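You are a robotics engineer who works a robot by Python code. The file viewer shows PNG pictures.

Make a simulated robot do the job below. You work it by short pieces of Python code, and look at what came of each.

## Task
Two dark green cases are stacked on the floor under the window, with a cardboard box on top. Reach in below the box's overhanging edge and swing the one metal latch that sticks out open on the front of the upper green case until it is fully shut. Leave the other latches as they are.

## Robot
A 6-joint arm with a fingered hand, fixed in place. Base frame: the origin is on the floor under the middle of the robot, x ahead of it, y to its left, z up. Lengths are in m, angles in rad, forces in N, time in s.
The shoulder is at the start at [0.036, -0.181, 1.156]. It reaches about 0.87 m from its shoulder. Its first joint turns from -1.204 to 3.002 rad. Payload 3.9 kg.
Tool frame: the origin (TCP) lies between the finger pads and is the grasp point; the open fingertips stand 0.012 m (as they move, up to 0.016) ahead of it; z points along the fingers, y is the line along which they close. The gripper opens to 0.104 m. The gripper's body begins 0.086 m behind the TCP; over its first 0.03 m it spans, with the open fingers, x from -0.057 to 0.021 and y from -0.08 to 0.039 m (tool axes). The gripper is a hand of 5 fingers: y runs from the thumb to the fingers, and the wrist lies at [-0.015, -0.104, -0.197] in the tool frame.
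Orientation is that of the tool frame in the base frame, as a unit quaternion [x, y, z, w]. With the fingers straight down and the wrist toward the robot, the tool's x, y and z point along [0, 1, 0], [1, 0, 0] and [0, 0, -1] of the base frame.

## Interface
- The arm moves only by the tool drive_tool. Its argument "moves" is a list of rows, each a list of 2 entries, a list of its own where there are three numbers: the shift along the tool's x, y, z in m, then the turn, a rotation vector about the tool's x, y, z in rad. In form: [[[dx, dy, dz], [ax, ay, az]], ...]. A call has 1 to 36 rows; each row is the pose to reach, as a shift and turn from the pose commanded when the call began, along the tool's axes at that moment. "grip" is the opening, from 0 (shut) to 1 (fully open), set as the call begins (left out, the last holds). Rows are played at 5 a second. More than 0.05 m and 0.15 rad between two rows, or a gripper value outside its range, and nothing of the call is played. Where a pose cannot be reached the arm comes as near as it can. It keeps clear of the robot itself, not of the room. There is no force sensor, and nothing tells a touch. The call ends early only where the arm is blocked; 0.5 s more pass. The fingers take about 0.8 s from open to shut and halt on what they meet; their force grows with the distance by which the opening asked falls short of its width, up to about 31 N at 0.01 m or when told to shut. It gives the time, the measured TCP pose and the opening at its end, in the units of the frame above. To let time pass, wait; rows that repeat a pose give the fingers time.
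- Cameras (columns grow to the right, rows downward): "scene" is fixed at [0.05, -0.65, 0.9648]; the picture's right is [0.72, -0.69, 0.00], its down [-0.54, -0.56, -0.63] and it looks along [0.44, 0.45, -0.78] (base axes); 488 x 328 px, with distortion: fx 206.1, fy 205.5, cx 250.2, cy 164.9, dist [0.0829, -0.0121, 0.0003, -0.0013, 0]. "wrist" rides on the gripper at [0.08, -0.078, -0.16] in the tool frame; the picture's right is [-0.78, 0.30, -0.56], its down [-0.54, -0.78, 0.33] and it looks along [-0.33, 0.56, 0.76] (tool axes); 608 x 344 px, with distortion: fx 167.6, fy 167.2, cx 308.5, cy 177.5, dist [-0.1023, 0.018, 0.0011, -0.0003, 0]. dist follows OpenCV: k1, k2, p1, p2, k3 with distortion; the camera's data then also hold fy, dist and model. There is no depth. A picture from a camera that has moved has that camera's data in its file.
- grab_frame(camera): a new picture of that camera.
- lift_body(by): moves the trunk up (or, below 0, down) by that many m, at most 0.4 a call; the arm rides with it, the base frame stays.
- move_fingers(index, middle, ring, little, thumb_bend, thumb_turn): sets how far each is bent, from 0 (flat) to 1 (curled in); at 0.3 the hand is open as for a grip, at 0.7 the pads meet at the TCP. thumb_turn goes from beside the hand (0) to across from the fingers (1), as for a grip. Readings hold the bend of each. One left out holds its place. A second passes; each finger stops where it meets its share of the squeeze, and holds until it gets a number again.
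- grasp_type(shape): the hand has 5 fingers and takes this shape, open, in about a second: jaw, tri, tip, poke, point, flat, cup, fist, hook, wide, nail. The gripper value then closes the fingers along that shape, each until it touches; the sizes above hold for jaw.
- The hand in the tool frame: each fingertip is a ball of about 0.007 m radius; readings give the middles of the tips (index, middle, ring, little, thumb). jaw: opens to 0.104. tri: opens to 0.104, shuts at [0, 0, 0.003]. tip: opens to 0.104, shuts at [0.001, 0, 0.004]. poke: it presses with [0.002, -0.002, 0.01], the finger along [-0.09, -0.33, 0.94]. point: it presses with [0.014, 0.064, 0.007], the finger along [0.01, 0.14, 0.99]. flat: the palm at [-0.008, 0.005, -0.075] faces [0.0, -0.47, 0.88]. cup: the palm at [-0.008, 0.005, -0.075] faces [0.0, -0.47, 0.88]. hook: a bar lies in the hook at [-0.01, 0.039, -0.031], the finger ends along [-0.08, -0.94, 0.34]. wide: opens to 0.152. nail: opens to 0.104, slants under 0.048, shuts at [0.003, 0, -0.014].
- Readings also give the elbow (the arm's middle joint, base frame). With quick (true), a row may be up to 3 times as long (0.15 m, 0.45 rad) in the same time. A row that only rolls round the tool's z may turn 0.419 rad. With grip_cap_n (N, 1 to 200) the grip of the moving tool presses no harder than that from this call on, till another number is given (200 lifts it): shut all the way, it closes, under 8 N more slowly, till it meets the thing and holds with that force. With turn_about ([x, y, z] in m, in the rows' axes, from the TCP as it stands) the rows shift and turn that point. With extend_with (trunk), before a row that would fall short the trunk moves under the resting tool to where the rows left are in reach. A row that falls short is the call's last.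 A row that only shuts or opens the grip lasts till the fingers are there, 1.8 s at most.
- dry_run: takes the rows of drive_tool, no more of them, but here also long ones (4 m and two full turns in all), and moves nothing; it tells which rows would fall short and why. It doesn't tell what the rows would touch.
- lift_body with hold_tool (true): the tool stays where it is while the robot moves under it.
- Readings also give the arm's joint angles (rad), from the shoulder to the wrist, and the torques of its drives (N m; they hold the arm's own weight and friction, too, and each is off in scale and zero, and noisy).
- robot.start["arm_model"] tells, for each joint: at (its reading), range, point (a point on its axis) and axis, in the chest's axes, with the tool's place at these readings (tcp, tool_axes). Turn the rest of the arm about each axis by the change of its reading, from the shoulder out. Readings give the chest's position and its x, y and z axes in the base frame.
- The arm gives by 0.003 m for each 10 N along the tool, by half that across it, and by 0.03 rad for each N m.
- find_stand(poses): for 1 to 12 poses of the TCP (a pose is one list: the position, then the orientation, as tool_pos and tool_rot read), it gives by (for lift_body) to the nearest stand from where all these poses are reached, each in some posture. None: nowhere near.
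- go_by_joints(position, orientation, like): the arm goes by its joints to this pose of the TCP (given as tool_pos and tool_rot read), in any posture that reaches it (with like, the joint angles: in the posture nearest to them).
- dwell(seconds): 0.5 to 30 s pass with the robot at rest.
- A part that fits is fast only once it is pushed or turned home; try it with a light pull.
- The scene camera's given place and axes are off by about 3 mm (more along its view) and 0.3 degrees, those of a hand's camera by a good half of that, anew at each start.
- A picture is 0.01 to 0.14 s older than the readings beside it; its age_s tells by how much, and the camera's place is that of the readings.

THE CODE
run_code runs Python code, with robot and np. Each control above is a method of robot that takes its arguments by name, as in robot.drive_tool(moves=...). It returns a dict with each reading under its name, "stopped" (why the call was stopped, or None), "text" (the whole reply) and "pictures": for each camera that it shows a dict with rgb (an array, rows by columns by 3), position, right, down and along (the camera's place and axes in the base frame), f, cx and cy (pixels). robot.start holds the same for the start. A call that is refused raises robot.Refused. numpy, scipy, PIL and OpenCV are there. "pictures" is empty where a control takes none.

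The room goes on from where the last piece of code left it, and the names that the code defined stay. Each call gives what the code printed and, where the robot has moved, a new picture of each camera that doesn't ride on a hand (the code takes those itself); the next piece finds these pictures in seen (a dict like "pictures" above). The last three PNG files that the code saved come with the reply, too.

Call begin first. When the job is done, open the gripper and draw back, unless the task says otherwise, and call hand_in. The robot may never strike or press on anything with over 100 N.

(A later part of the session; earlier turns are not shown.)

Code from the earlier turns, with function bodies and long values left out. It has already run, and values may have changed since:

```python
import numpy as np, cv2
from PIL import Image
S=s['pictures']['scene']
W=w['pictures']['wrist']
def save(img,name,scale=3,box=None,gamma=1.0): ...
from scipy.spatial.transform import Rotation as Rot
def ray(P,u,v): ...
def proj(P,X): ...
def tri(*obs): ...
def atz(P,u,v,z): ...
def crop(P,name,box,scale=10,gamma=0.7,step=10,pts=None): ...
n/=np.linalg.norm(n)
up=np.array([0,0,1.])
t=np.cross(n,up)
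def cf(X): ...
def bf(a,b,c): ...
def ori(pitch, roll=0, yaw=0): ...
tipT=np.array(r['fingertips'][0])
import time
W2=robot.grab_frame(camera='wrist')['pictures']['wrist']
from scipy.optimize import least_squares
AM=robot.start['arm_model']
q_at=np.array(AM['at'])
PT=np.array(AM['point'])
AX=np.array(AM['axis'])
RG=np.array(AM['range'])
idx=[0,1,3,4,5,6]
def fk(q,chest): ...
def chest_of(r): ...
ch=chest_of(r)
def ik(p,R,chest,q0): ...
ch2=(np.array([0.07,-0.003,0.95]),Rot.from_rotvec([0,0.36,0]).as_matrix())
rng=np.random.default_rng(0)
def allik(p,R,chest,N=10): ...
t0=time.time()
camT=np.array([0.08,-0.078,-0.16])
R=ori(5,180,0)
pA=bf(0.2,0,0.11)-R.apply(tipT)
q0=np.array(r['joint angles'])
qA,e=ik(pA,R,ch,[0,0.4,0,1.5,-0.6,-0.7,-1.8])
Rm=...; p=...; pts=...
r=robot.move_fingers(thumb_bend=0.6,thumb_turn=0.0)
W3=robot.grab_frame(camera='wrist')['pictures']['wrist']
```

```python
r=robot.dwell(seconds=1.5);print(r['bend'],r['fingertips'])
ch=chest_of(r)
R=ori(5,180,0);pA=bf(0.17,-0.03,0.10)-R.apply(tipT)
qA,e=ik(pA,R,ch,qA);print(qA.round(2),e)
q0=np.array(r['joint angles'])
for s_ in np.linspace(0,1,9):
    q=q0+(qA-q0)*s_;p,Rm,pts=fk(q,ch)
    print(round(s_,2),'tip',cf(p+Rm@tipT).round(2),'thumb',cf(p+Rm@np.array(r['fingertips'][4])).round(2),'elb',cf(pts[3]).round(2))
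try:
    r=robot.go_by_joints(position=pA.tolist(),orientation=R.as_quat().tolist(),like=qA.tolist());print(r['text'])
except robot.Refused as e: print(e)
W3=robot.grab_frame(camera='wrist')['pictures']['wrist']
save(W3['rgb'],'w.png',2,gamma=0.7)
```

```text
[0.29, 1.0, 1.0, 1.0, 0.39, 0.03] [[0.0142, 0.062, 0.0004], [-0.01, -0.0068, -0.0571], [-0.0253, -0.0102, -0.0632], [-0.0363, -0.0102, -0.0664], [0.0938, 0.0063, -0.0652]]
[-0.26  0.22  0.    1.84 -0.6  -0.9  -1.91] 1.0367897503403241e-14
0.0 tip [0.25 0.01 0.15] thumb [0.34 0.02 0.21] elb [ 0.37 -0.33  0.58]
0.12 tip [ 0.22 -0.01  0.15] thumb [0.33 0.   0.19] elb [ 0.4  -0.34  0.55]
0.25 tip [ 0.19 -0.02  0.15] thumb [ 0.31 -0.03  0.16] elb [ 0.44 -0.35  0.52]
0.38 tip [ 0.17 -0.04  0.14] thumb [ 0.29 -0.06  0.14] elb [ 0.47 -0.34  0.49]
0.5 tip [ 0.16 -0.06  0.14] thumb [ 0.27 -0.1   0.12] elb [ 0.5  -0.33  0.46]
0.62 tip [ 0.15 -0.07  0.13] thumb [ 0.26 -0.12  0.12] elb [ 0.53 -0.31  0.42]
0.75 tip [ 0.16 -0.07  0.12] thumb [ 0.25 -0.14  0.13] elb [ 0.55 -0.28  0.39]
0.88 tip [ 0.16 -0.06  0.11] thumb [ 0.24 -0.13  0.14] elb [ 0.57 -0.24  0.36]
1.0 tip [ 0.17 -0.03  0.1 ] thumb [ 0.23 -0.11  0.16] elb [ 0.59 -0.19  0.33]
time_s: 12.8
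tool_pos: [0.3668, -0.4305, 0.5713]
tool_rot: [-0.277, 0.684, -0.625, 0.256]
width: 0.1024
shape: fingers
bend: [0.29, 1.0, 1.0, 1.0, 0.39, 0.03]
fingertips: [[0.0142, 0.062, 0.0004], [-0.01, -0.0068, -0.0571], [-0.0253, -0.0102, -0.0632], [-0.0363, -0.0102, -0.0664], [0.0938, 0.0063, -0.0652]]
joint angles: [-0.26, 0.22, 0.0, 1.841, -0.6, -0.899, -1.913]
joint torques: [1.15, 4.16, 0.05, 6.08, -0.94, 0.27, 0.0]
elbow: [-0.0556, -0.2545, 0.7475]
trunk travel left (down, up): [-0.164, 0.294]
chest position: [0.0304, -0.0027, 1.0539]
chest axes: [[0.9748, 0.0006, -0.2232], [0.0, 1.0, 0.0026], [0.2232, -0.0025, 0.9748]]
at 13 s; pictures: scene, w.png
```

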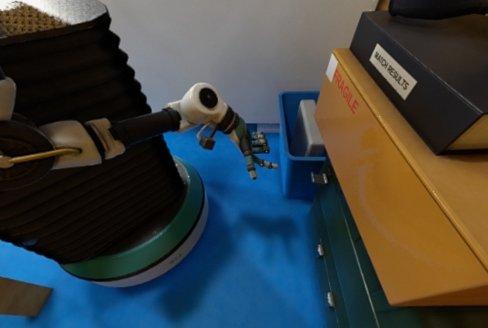

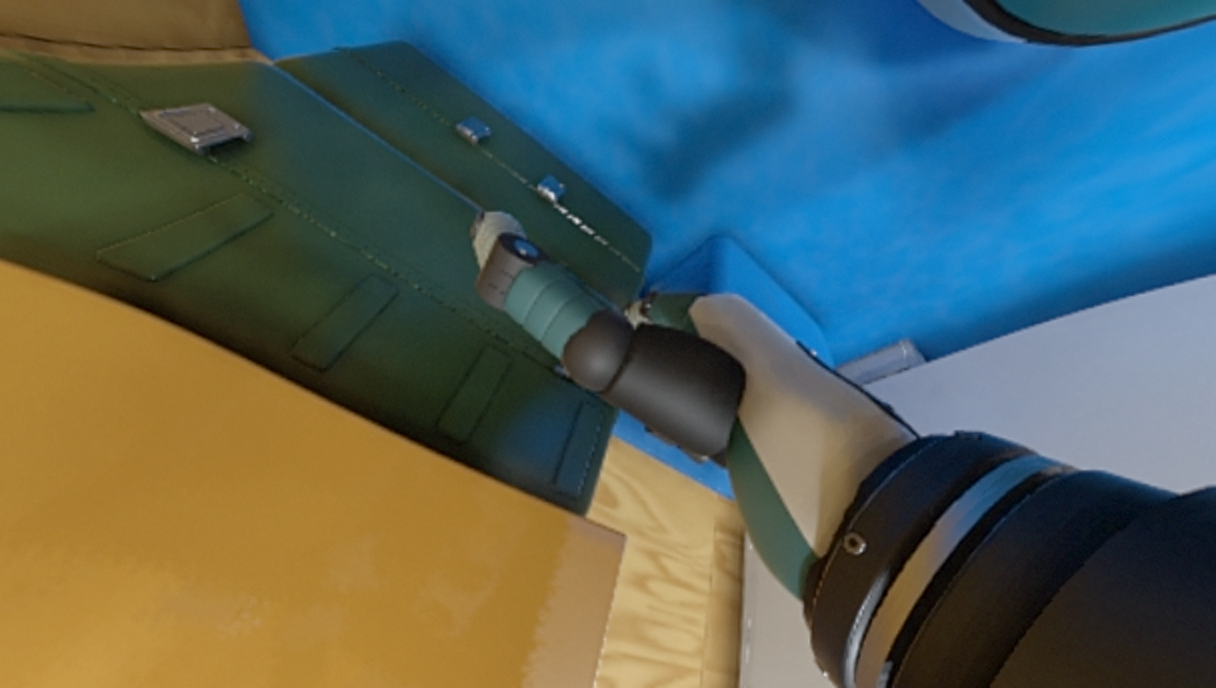

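```python
r=robot.move_fingers(thumb_bend=0.0,thumb_turn=0.7);r=robot.dwell(seconds=1.5);print(r['bend'],r['fingertips'])
W3=robot.grab_frame(camera='wrist')['pictures']['wrist']
save(W3['rgb'],'w.png',2,gamma=0.7)
r=robot.lift_body(by=-0.1);r=robot.dwell(seconds=0.5);print(r['text'])
W4=robot.grab_frame(camera='wrist')['pictures']['wrist']
save(W4['rgb'],'w2.png',2,gamma=0.7)
def tips(r): return np.array(r['tool_pos'])+Rot.from_quat(r['tool_rot']).apply(np.array(r['fingertips']))
print(cf(tips(r)))
```

```text
[0.29, 1.0, 1.0, 1.0, 0.05, 0.66] [[0.0142, 0.062, 0.0004], [-0.01, -0.0068, -0.0571], [-0.0253, -0.0102, -0.0632], [-0.0379, -0.0101, -0.0668], [0.0457, -0.0765, -0.0154]]
time_s: 17.9
tool_pos: [0.3668, -0.43, 0.4721]
tool_rot: [-0.278, 0.683, -0.625, 0.255]
width: 0.1287
shape: fingers
bend: [0.29, 1.0, 1.0, 1.0, 0.04, 0.66]
fingertips: [[0.0142, 0.062, 0.0004], [-0.01, -0.0068, -0.0571], [-0.0253, -0.0102, -0.0632], [-0.0379, -0.0101, -0.0668], [0.0457, -0.0765, -0.0154]]
joint angles: [-0.239, 0.269, 0.0, 1.981, -0.602, -0.923, -1.857]
joint torques: [-1.02, 4.14, -0.07, 6.1, -0.89, 0.24, -0.01]
elbow: [-0.0555, -0.2682, 0.6527]
trunk travel left (down, up): [-0.064, 0.394]
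chest position: [0.0753, -0.0026, 0.9414]
chest axes: [[0.9217, 0.001, -0.3878], [0.0, 1.0, 0.0026], [0.3878, -0.0024, 0.9217]]
[[ 0.1709 -0.0297 -0.0017]
 [ 0.2221 -0.0055  0.0719]
 [ 0.2278  0.0098  0.0759]
 [ 0.2314  0.0224  0.0761]
 [ 0.1745 -0.0613  0.1376]]
at 18 s; pictures: scene, w.png, w2.png
```

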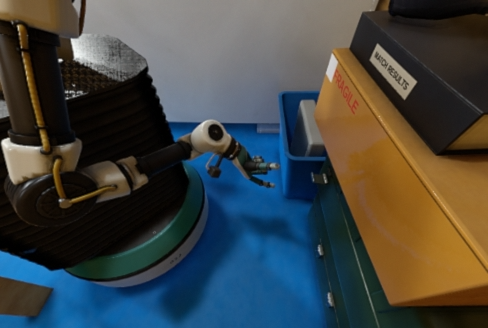

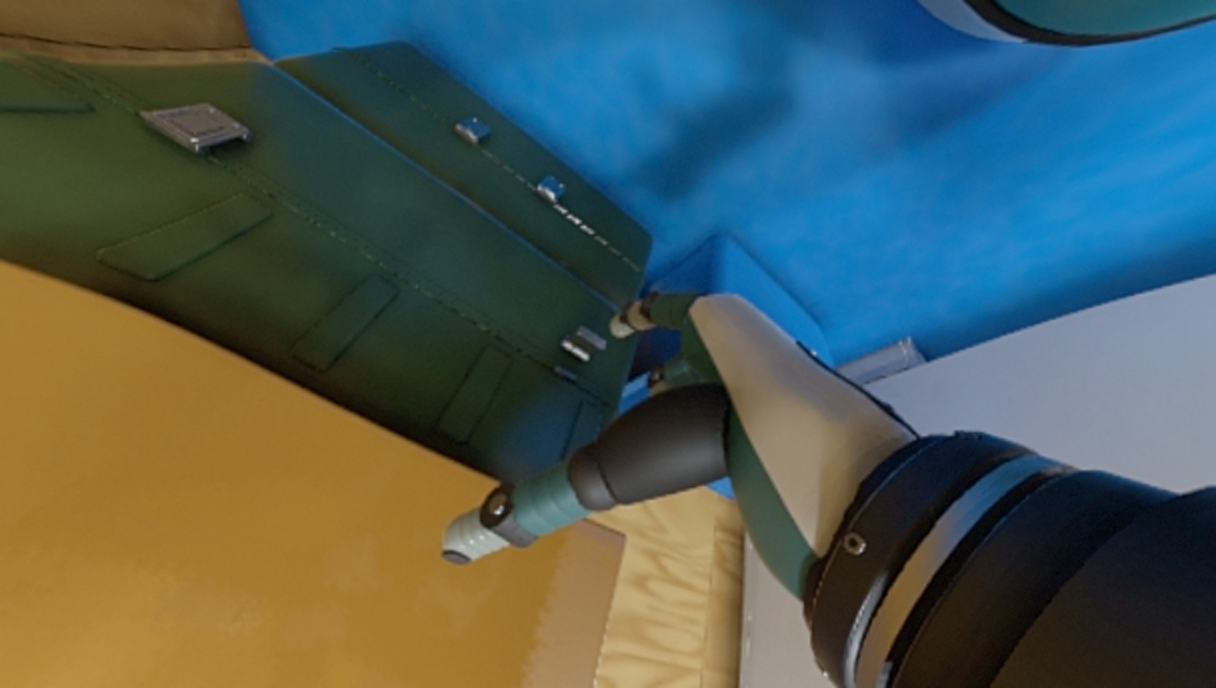

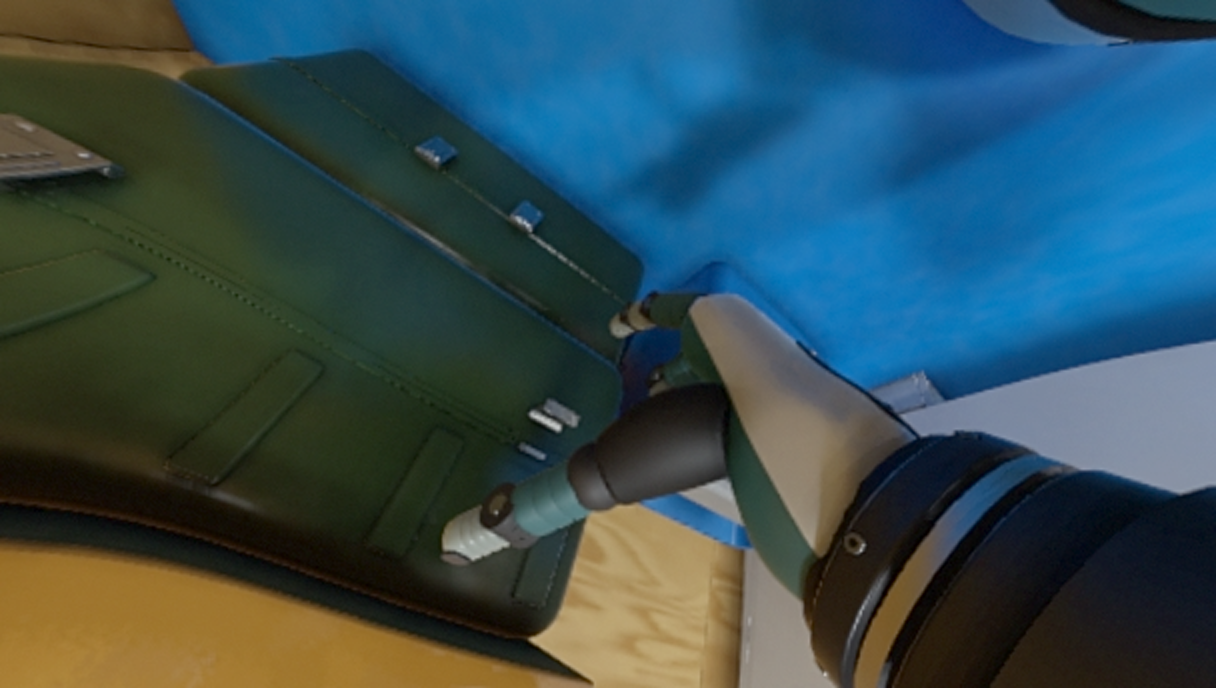

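```python
crop(W3,'a.png',(270,155,310,195),20)
crop(W4,'b.png',(252,192,296,236),20)
r=robot.move_fingers(thumb_bend=0.0,thumb_turn=0.3);r=robot.dwell(seconds=1.5);print(r['bend'],r['fingertips'],cf(tips(r)))
W5=robot.grab_frame(camera='wrist')['pictures']['wrist']
save(W5['rgb'],'w.png',2,gamma=0.7)
```

```text
[0.29, 1.0, 1.0, 1.0, 0.02, 0.28] [[0.0142, 0.062, 0.0004], [-0.01, -0.0068, -0.0571], [-0.0253, -0.0102, -0.0632], [-0.0379, -0.0101, -0.0668], [0.091, -0.064, -0.0518]] [[ 0.1711 -0.0297 -0.0022]
 [ 0.2221 -0.0056  0.0716]
 [ 0.2279  0.0097  0.0755]
 [ 0.2314  0.0223  0.0758]
 [ 0.2118 -0.1067  0.1279]]
at 21 s; pictures: scene, a.png, b.png, w.png
```

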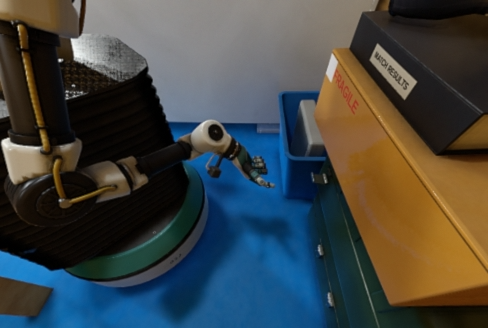

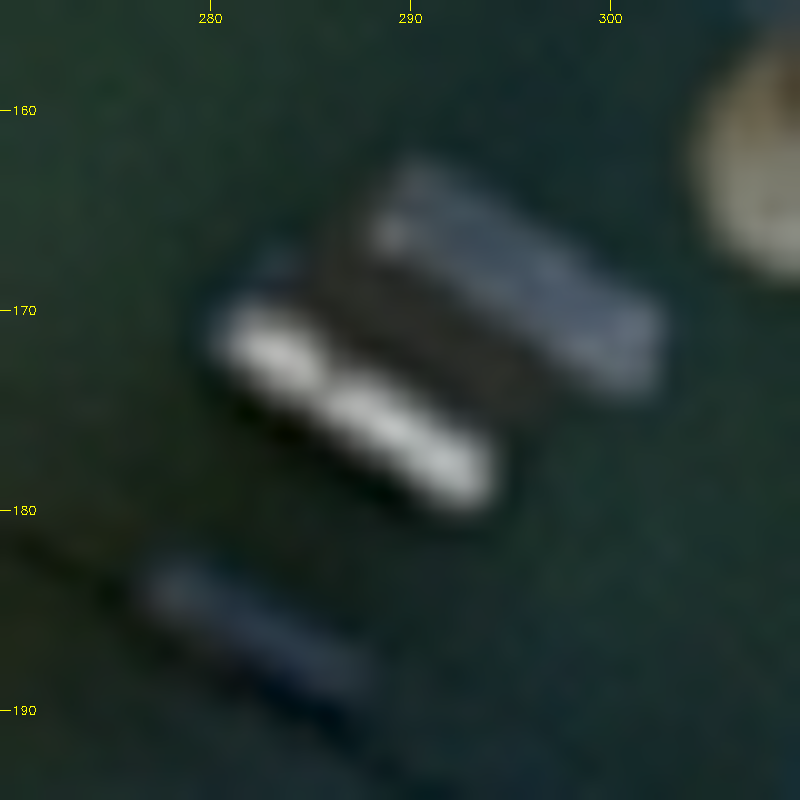

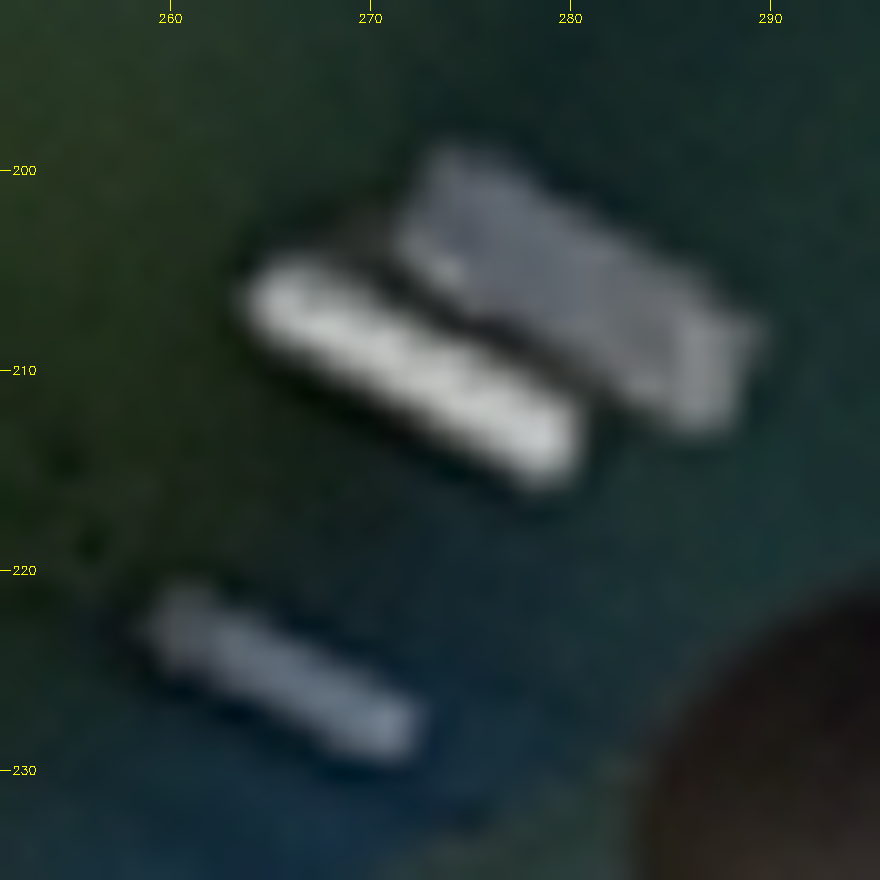

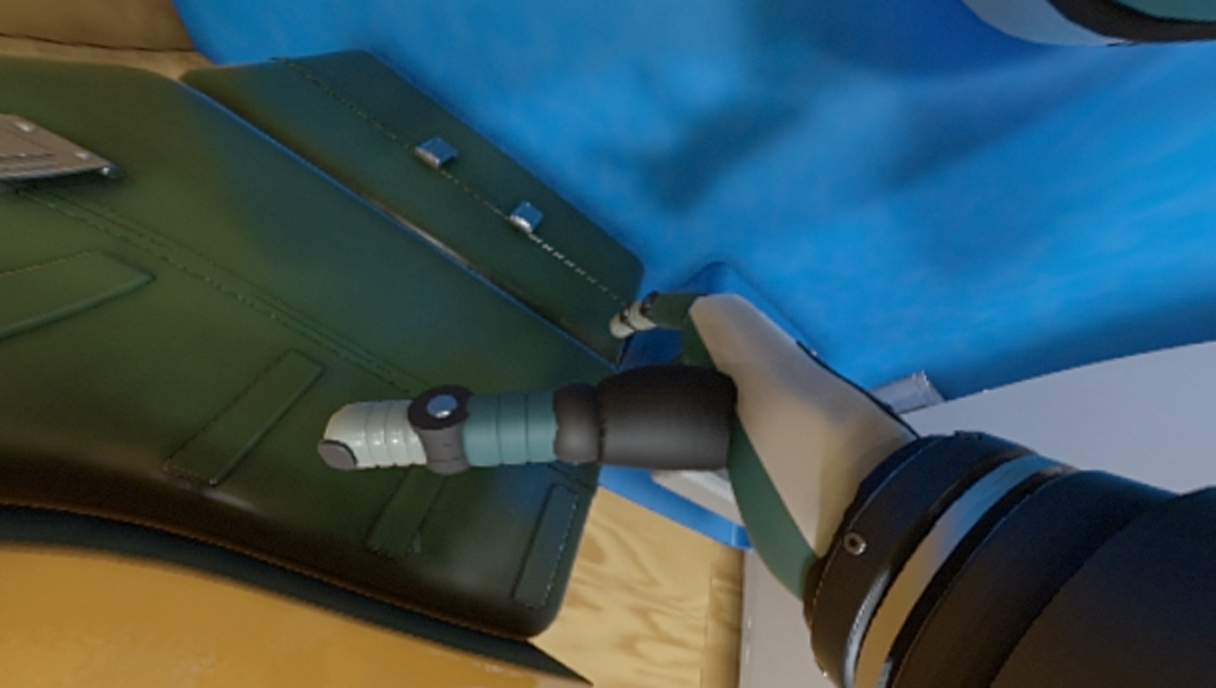

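```python
def T(name,*obs):
    X,e=tri(*obs);print(name,X,cf(X),e);return X
h1=T('hinge near',(S,325.6,182.3),(W,325.3,191),(W3,281.3,171.3),(W4,264.8,206))
h2=T('hinge far',(S,323.2,173.6),(W3,293.3,178.6),(W4,279.6,214))
T('hinge mid wrist only',(W,323.3,185.5),(W3,287.3,175),(W4,272.2,210))
l1=T('lip near top',(S,313,181),(W,316.6,192.3),(W3,288.8,166.3),(W4,272,203.5))
l2=T('lip far top',(S,311.4,172.3),(W,315.2,183.5),(W3,301.3,173.7),(W4,287.3,212.5))
T('lip near bottom',(W3,290.5,163),(W4,274,199.3))
T('lip far bottom',(W3,302.5,170),(W4,289.3,207.8))
k=T('keeper',(S,329.3,171.5),(W3,282.3,186.3),(W4,265.8,225.3))
T('box corner',(S,314,116),(W,343,134),(W2,380,108),(W3,312,268))
T('box corner w',(W,343,134),(W2,380,108),(W3,312,268))
crop(W3,'a.png',(60,40,135,90),12)
crop(W4,'b.png',(0,45,75,100),12)
```

```text
hinge near [ 0.4763 -0.5491  0.4188] [ 0.0041 -0.0208  0.0068] [0.0014, 0.005, 0.0033, 0.0012]
hinge far [ 0.5008 -0.5256  0.4196] [0.0037 0.0132 0.0076] [0.0006, 0.0015, 0.0012]
hinge mid wrist only [ 0.4877 -0.5357  0.4193] [ 0.0057 -0.0032  0.0073] [0.0053, 0.0039, 0.0016]
lip near top [ 0.4494 -0.5196  0.4248] [ 0.044  -0.0193  0.0128] [0.0011, 0.0077, 0.0047, 0.0023]
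lip far top [ 0.4719 -0.4973  0.4266] [0.0442 0.0124 0.0146] [0.0009, 0.002, 0.0014, 0.0008]
lip near bottom [ 0.4539 -0.5247  0.4132] [ 0.0372 -0.0197  0.0012] [0.0004, 0.0004]
lip far bottom [ 0.4703 -0.4968  0.4173] [0.0457 0.0116 0.0053] [0.0014, 0.0014]
keeper [ 0.4938 -0.5413  0.4521] [-0.0026 -0.0028  0.0401] [0.0008, 0.0014, 0.001]
box corner [ 0.5055 -0.4336  0.6033] [0.0661 0.0809 0.1913] [0.0043, 0.0016, 0.0023, 0.0036]
box corner w [ 0.5057 -0.4328  0.6046] [0.0666 0.0817 0.1926] [0.0014, 0.0018, 0.0031]
at 21 s; pictures: a.png, b.png
```

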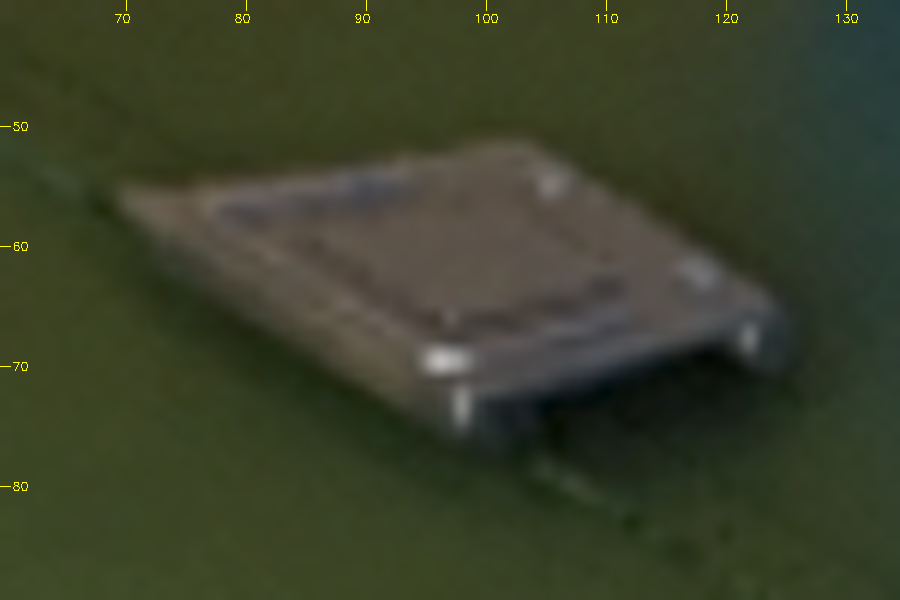

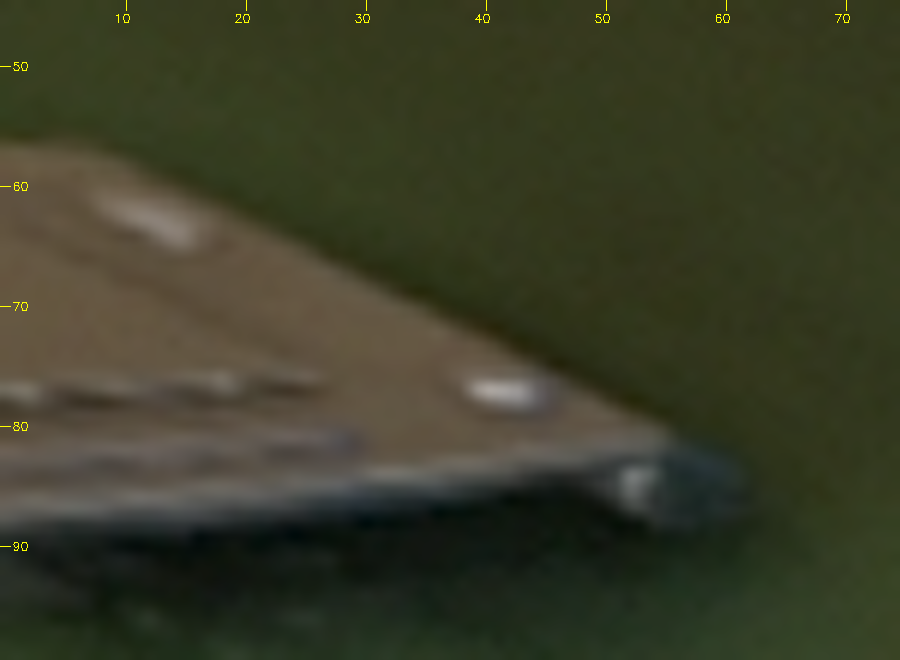

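```python
tipT=np.array([0.0142,0.062,0.0004])
cmd=[np.array(r['tool_pos']),Rot.from_quat(r['tool_rot'])]
def rows_for(way,step=0.01,astep=0.06):
    p0,R0=cmd;rows=[];pp,RR=p0+R0.apply(tipT),R0
    for c,R in way:
        X=bf(*c);dr=(RR.inv()*R).as_rotvec()
        N=max(1,int(np.ceil(max(np.linalg.norm(X-pp)/step,np.linalg.norm(dr)/astep)-1e-6)))
        for i in range(1,N+1):
            Ri=RR*Rot.from_rotvec(dr*i/N);pi=pp+(X-pp)*i/N-Ri.apply(tipT)
            rows.append([R0.inv().apply(pi-p0).tolist(),(R0.inv()*Ri).as_rotvec().tolist()])
        pp,RR=X,R
    return rows,[pp-RR.apply(tipT),RR]
def go(way,step=0.01,astep=0.06):
    global cmd,r
    rows,new=rows_for(way,step,astep)
    r=robot.drive_tool(moves=rows)
    if r['stopped']: print('STOPPED',r['text']);cmd=[np.array(r['tool_pos']),Rot.from_quat(r['tool_rot'])]
    else: cmd=new
    print('tip',cf(tips(r)[0]),'thumb',cf(tips(r)[4]),'idx',r['fingertips'][0],r['bend'][0],'q',r['joint angles'],'tq',r['joint torques'],'trunk',r['trunk travel left (down, up)'])
    return r
def look(box=(270,130,350,210),sbox=(285,145,355,205),full=True):
    w=robot.grab_frame(camera='wrist')['pictures']['wrist'];s=robot.grab_frame(camera='scene')['pictures']['scene']
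    if full: save(w['rgb'],'w.png',2,gamma=0.7)
    crop(w,'a.png',box,max(4,int(900/(box[2]-box[0]))),pts=tips(r)[:1]);crop(s,'b.png',sbox,max(4,int(900/(sbox[2]-sbox[0]))),pts=tips(r)[:1])
    return w,s
R=ori(3,180,0)
print(robot.dry_run(moves=rows_for([((0.075,-0.003,-0.015),R),((0.03,-0.003,-0.015),R),((0.03,-0.003,0.02),R),((0.01,-0.003,0.035),R)])[0])['text'])
r=robot.move_fingers(thumb_bend=0.0,thumb_turn=0.2)
go([((0.08,-0.003,-0.015),R)],0.012)
W6,S6=look((250,140,340,230))
```

```text
every row is in reach
fingertips at the last pose, as now bent (base frame): [[0.485, -0.533, 0.448], [0.464, -0.478, 0.519], [0.471, -0.463, 0.523], [0.477, -0.452, 0.523], [0.397, -0.555, 0.576]]
tip [ 0.0772 -0.0046 -0.0128] thumb [ 0.1361 -0.0896  0.1107] idx [0.0142, 0.062, 0.0004] 0.29 q [0.016, 0.349, 0.0, 1.738, -0.522, -0.885, -1.88] tq [2.58, 6.87, -0.17, 6.3, -0.82, 0.15, -0.05] trunk [-0.064, 0.394]
at 24 s; pictures: scene, w.png, a.png, b.png
```

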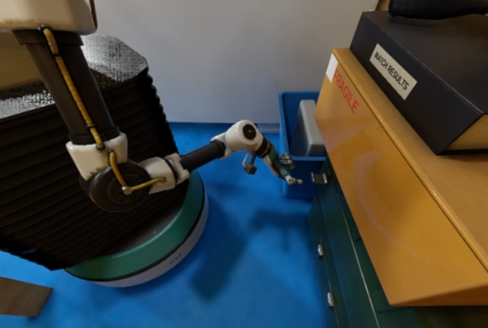

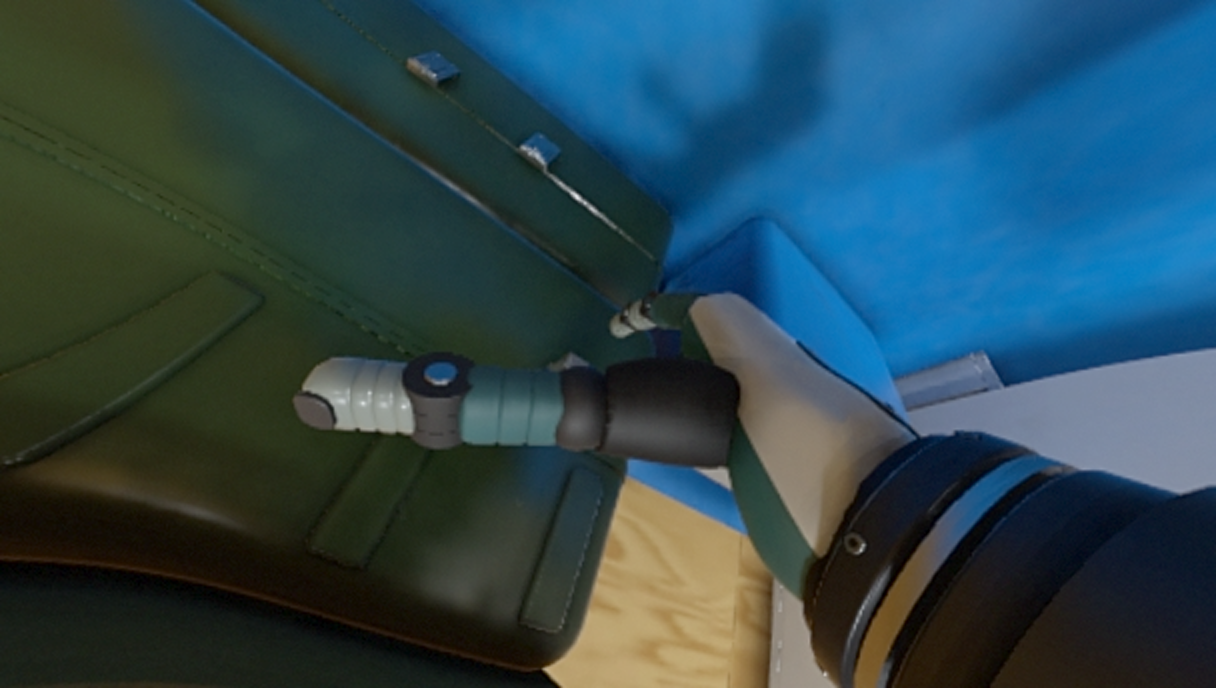

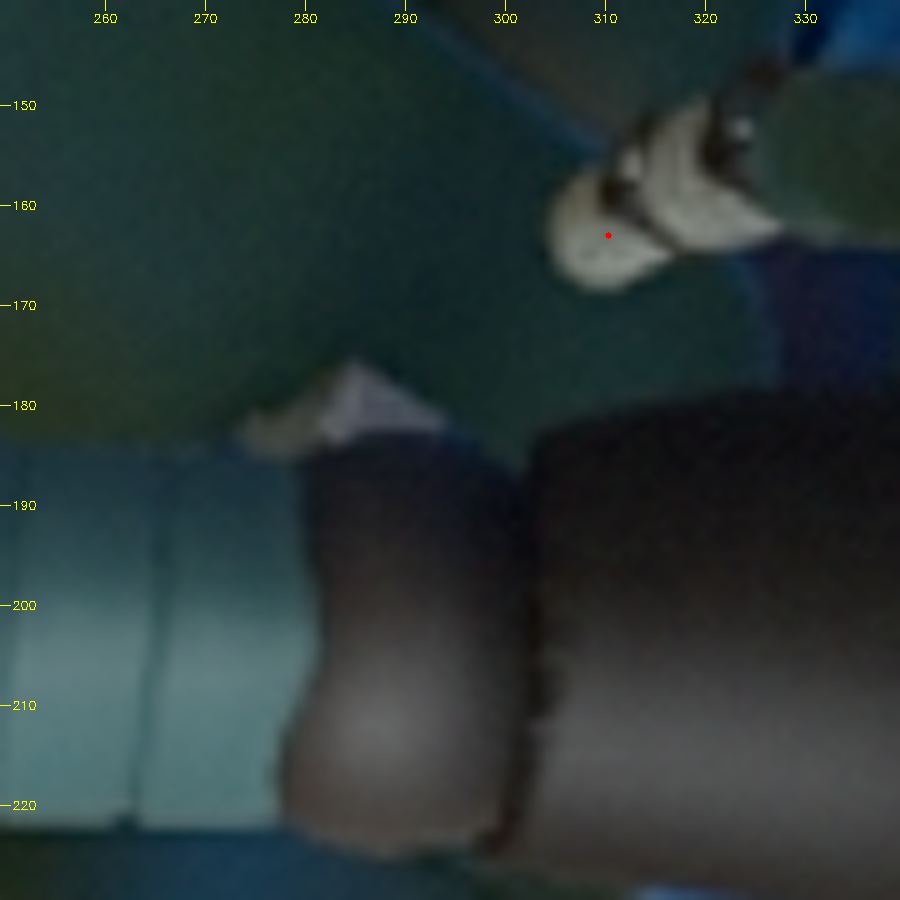

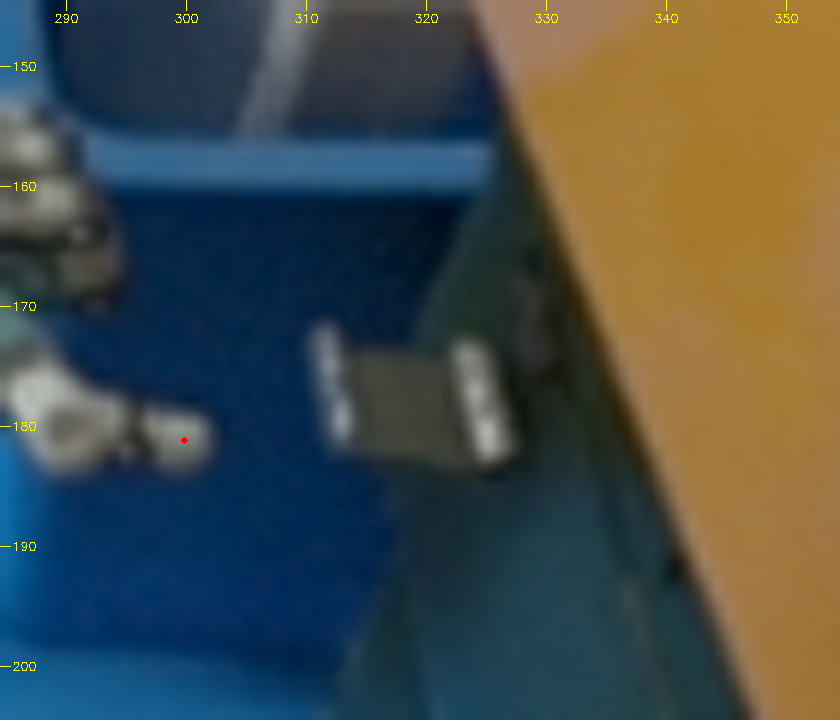

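```python
T('lip near bottom',(W3,290.5,163),(W4,274,199.3),(W6,285,176))
T('lip near top',(S,313,181),(W3,288.8,166.3),(W4,272,203.5),(W6,282.5,183))
off=np.array([0.0025,0.0015,-0.002])   # command minus measured in free air
def P_(a,b): return (tuple(np.array([a,-0.003,b])+off),R)
go([P_(0.06,-0.018),P_(0.031,-0.018)],0.006)
W7,S7=look(full=False)
```

```text
lip near bottom [ 0.4544 -0.5242  0.4126] [ 0.0372 -0.019   0.0006] [0.0011, 0.0005, 0.0015]
lip near top [ 0.449  -0.5212  0.4271] [ 0.0431 -0.0207  0.0151] [0.001, 0.0021, 0.0012, 0.0023]
tip [ 0.0332 -0.0008 -0.0206] thumb [ 0.0922 -0.0858  0.1029] idx [0.0142, 0.062, 0.0004] 0.29 q [0.126, 0.396, 0.0, 1.607, -0.457, -0.841, -1.902] tq [4.03, 8.22, -0.15, 5.82, -0.87, 0.19, -0.05] trunk [-0.064, 0.394]
at 26 s; pictures: scene, a.png, b.png
```

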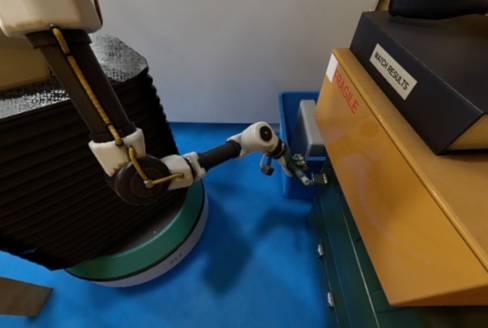

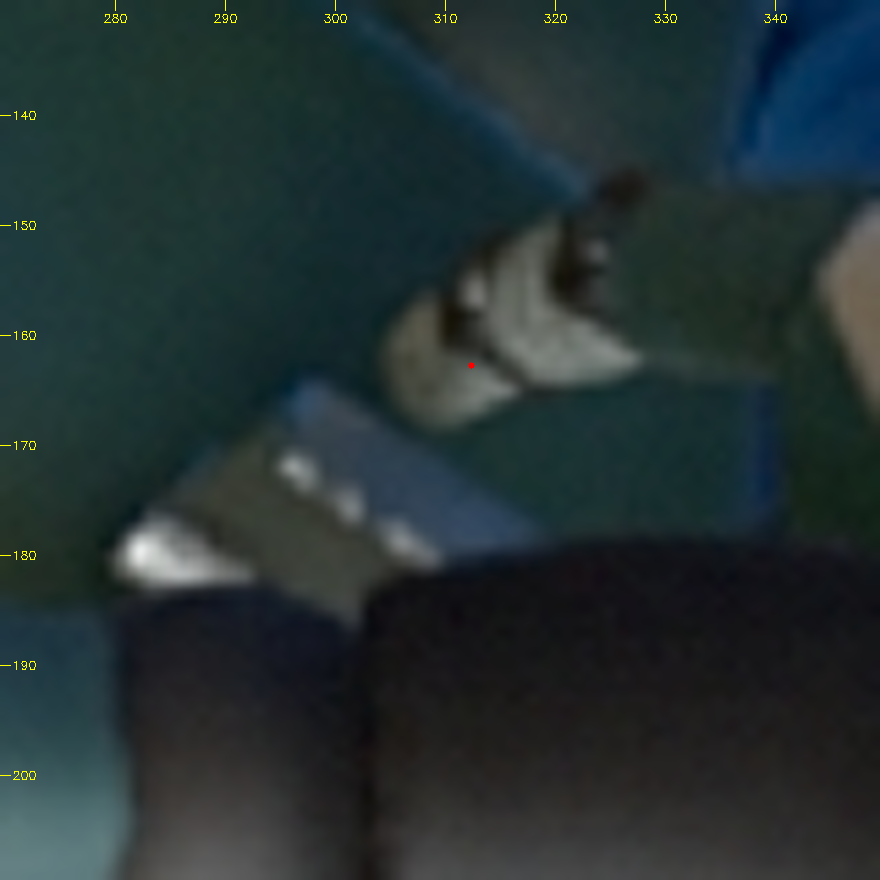

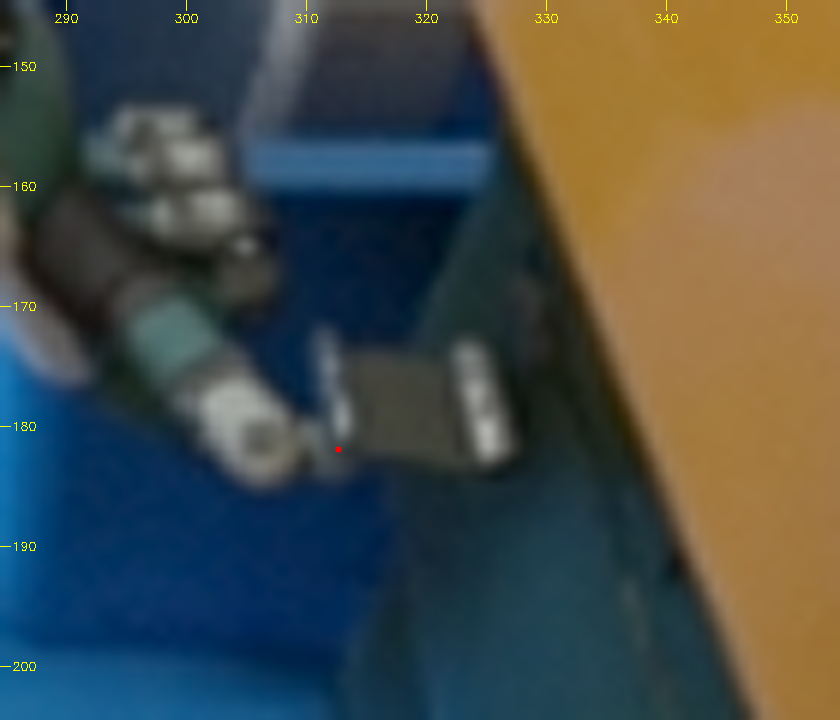

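```python
off=np.zeros(3)
go([P_(0.028,-0.016),P_(0.028,-0.005),P_(0.030,0.006),P_(0.030,0.015)],0.003)
W8,S8=look(full=False)
```

```text
tip [ 0.0287 -0.002   0.0147] thumb [ 0.0875 -0.088   0.1394] idx [0.0135, 0.0632, 0.0007] 0.29 q [0.103, 0.461, 0.0, 1.733, -0.37, -0.944, -1.939] tq [3.84, 9.97, -0.05, 5.96, -0.89, 0.22, -0.05] trunk [-0.064, 0.394]
at 29 s; pictures: scene, a.png, b.png
```

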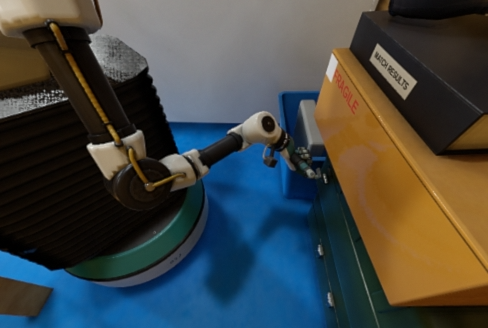

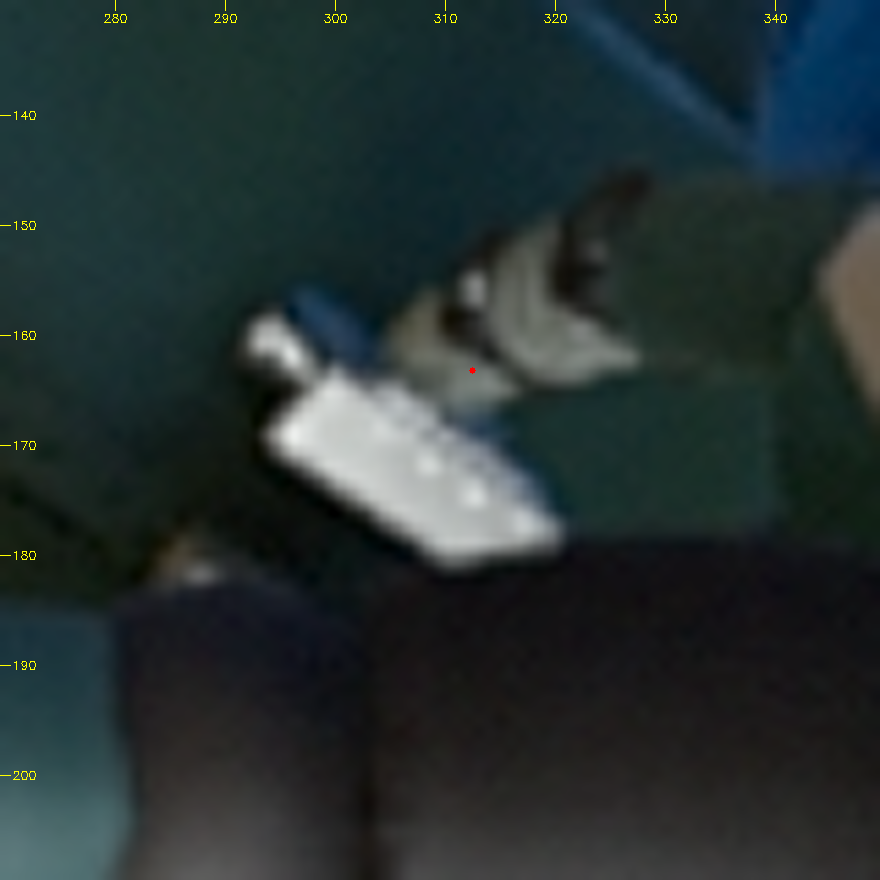

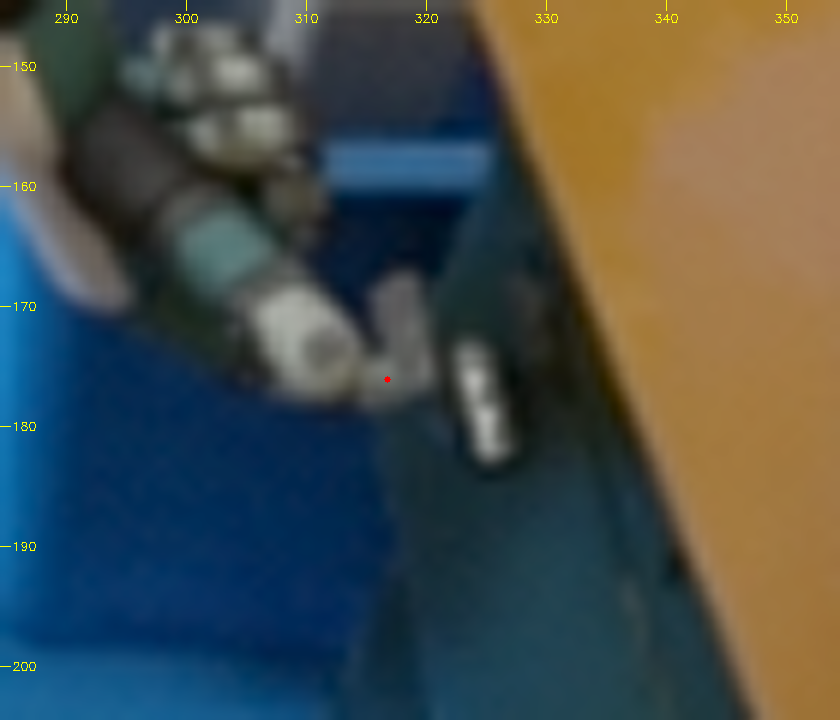

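```python
go([P_(0.027,0.022),P_(0.022,0.028),P_(0.017,0.031)],0.002)
W9,S9=look(full=True)
```

```text
tip [ 0.0165 -0.0044  0.0313] thumb [ 0.0754 -0.0894  0.1544] idx [0.0143, 0.0618, 0.0002] 0.29 q [0.12, 0.501, 0.0, 1.752, -0.319, -0.979, -1.955] tq [4.51, 10.31, -0.08, 5.83, -0.86, 0.17, -0.05] trunk [-0.064, 0.394]
at 31 s; pictures: scene, w.png, a.png, b.png
```

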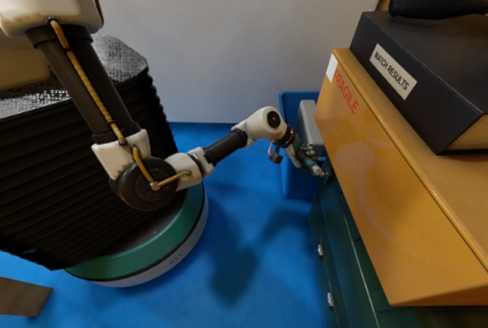

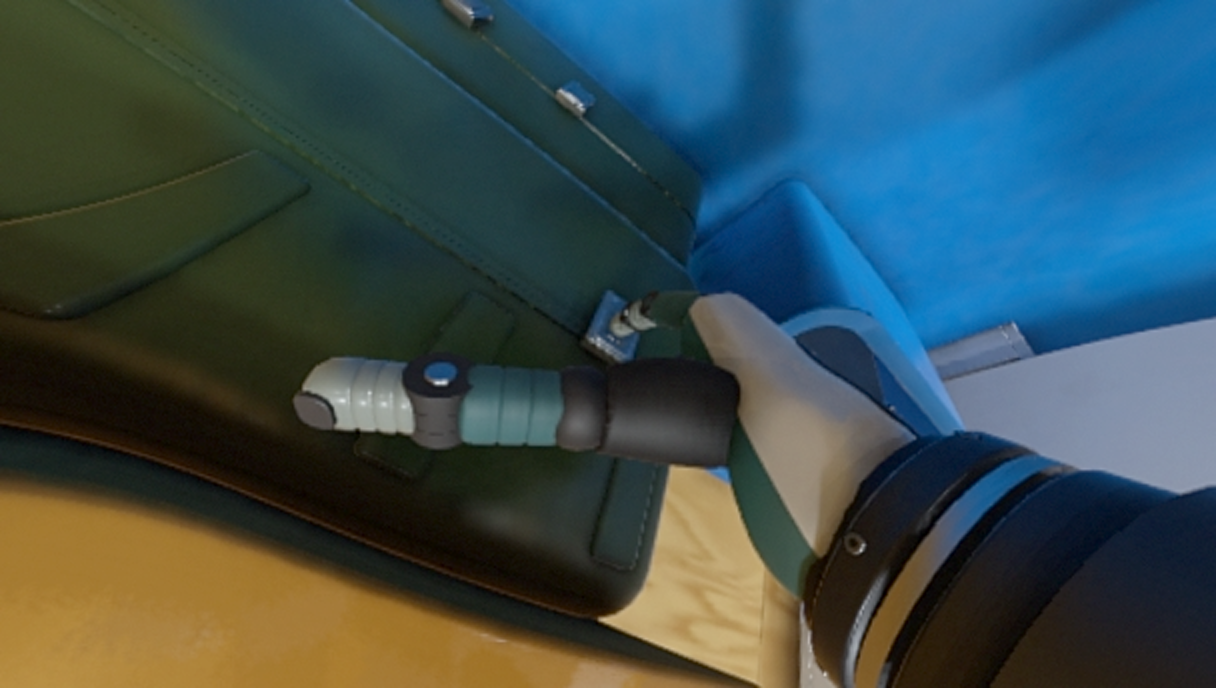

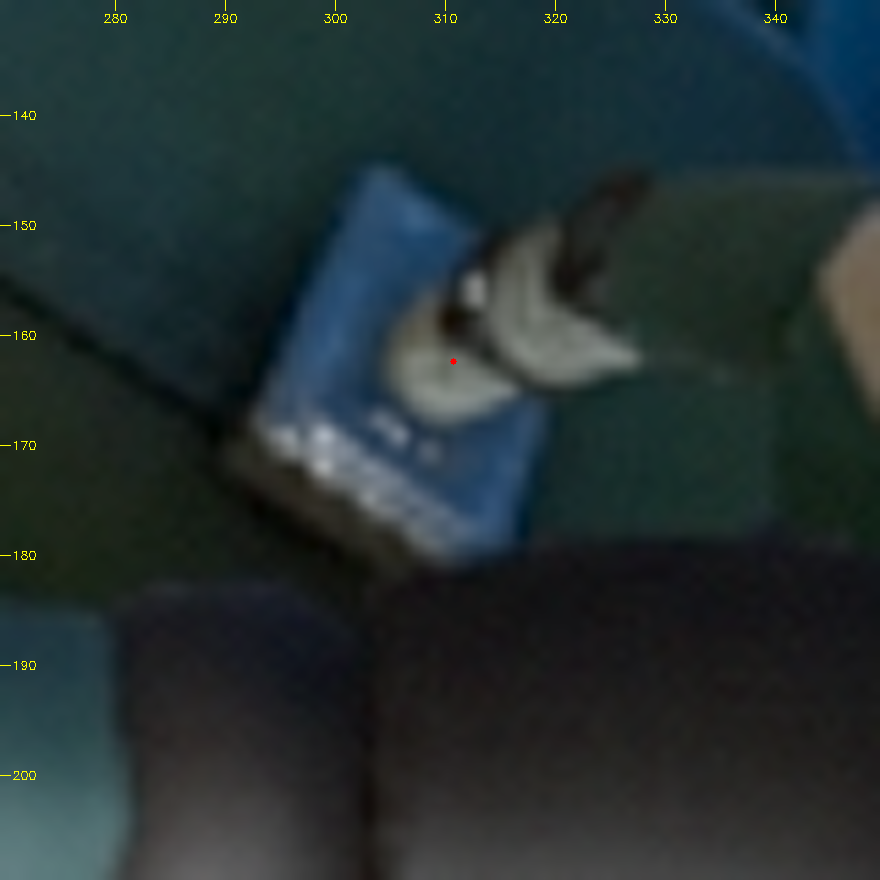

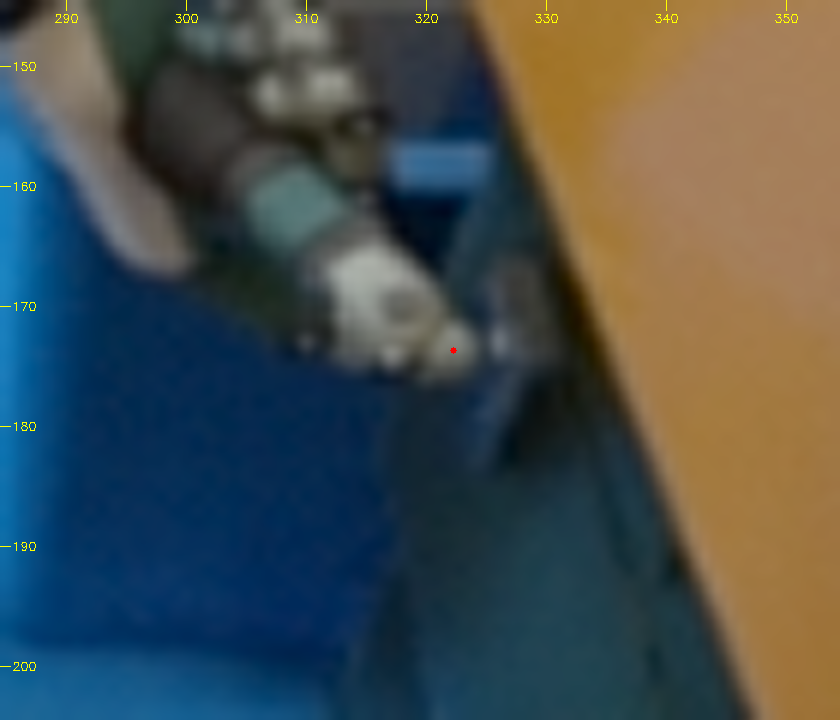

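```python
ims=[];hist=[]
for a in (0.015,0.013,0.011,0.009):
    go([P_(a,0.033)],0.002)
    w=robot.grab_frame(camera='wrist')['pictures']['wrist'];s=robot.grab_frame(camera='scene')['pictures']['scene']
    hist.append((a,w,s,r))
    A=cv2.resize((255*(w['rgb'][135:190,282:337]/255.)**.65).astype(np.uint8),(385,385),interpolation=cv2.INTER_CUBIC)
    B=cv2.resize((255*(s['rgb'][158:193,306:341]/255.)**.55).astype(np.uint8),(385,385),interpolation=cv2.INTER_CUBIC)
    ims.append(np.vstack([A,B]))
    if cf(tips(r)[0])[0]-a>0.003 or np.linalg.norm(np.array(r['fingertips'][0])-tipT)>0.003: break
Image.fromarray(np.hstack(ims)).save('a.png')
```

```text
tip [ 0.015  -0.004   0.0323] thumb [ 0.0738 -0.0891  0.1554] idx [0.0143, 0.0618, 0.0002] 0.29 q [0.126, 0.506, 0.0, 1.752, -0.312, -0.981, -1.958] tq [4.57, 10.68, -0.1, 5.83, -0.89, 0.19, -0.04] trunk [-0.064, 0.394]
tip [ 0.0146 -0.0037  0.0322] thumb [ 0.0737 -0.0886  0.1553] idx [0.0143, 0.0618, 0.0002] 0.29 q [0.127, 0.506, 0.0, 1.751, -0.311, -0.981, -1.958] tq [4.74, 10.95, -0.09, 5.56, -0.87, 0.34, -0.04] trunk [-0.064, 0.394]
tip [ 0.0116 -0.0041  0.0321] thumb [ 0.0699 -0.0888  0.1566] idx [0.0146, 0.0629, 0.0003] 0.29 q [0.136, 0.511, 0.0, 1.744, -0.302, -0.983, -1.963] tq [5.19, 11.45, -0.01, 6.03, -1.0, 0.31, -0.07] trunk [-0.064, 0.394]
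tip [ 0.011  -0.0035  0.0318] thumb [ 0.068  -0.0881  0.1576] idx [0.0145, 0.064, -0.0007] 0.28 q [0.14, 0.513, 0.0, 1.744, -0.293, -0.986, -1.967] tq [5.76, 12.15, -0.08, 5.54, -1.13, 0.44, -0.1] trunk [-0.064, 0.394]
at 34 s; pictures: scene, a.png
```

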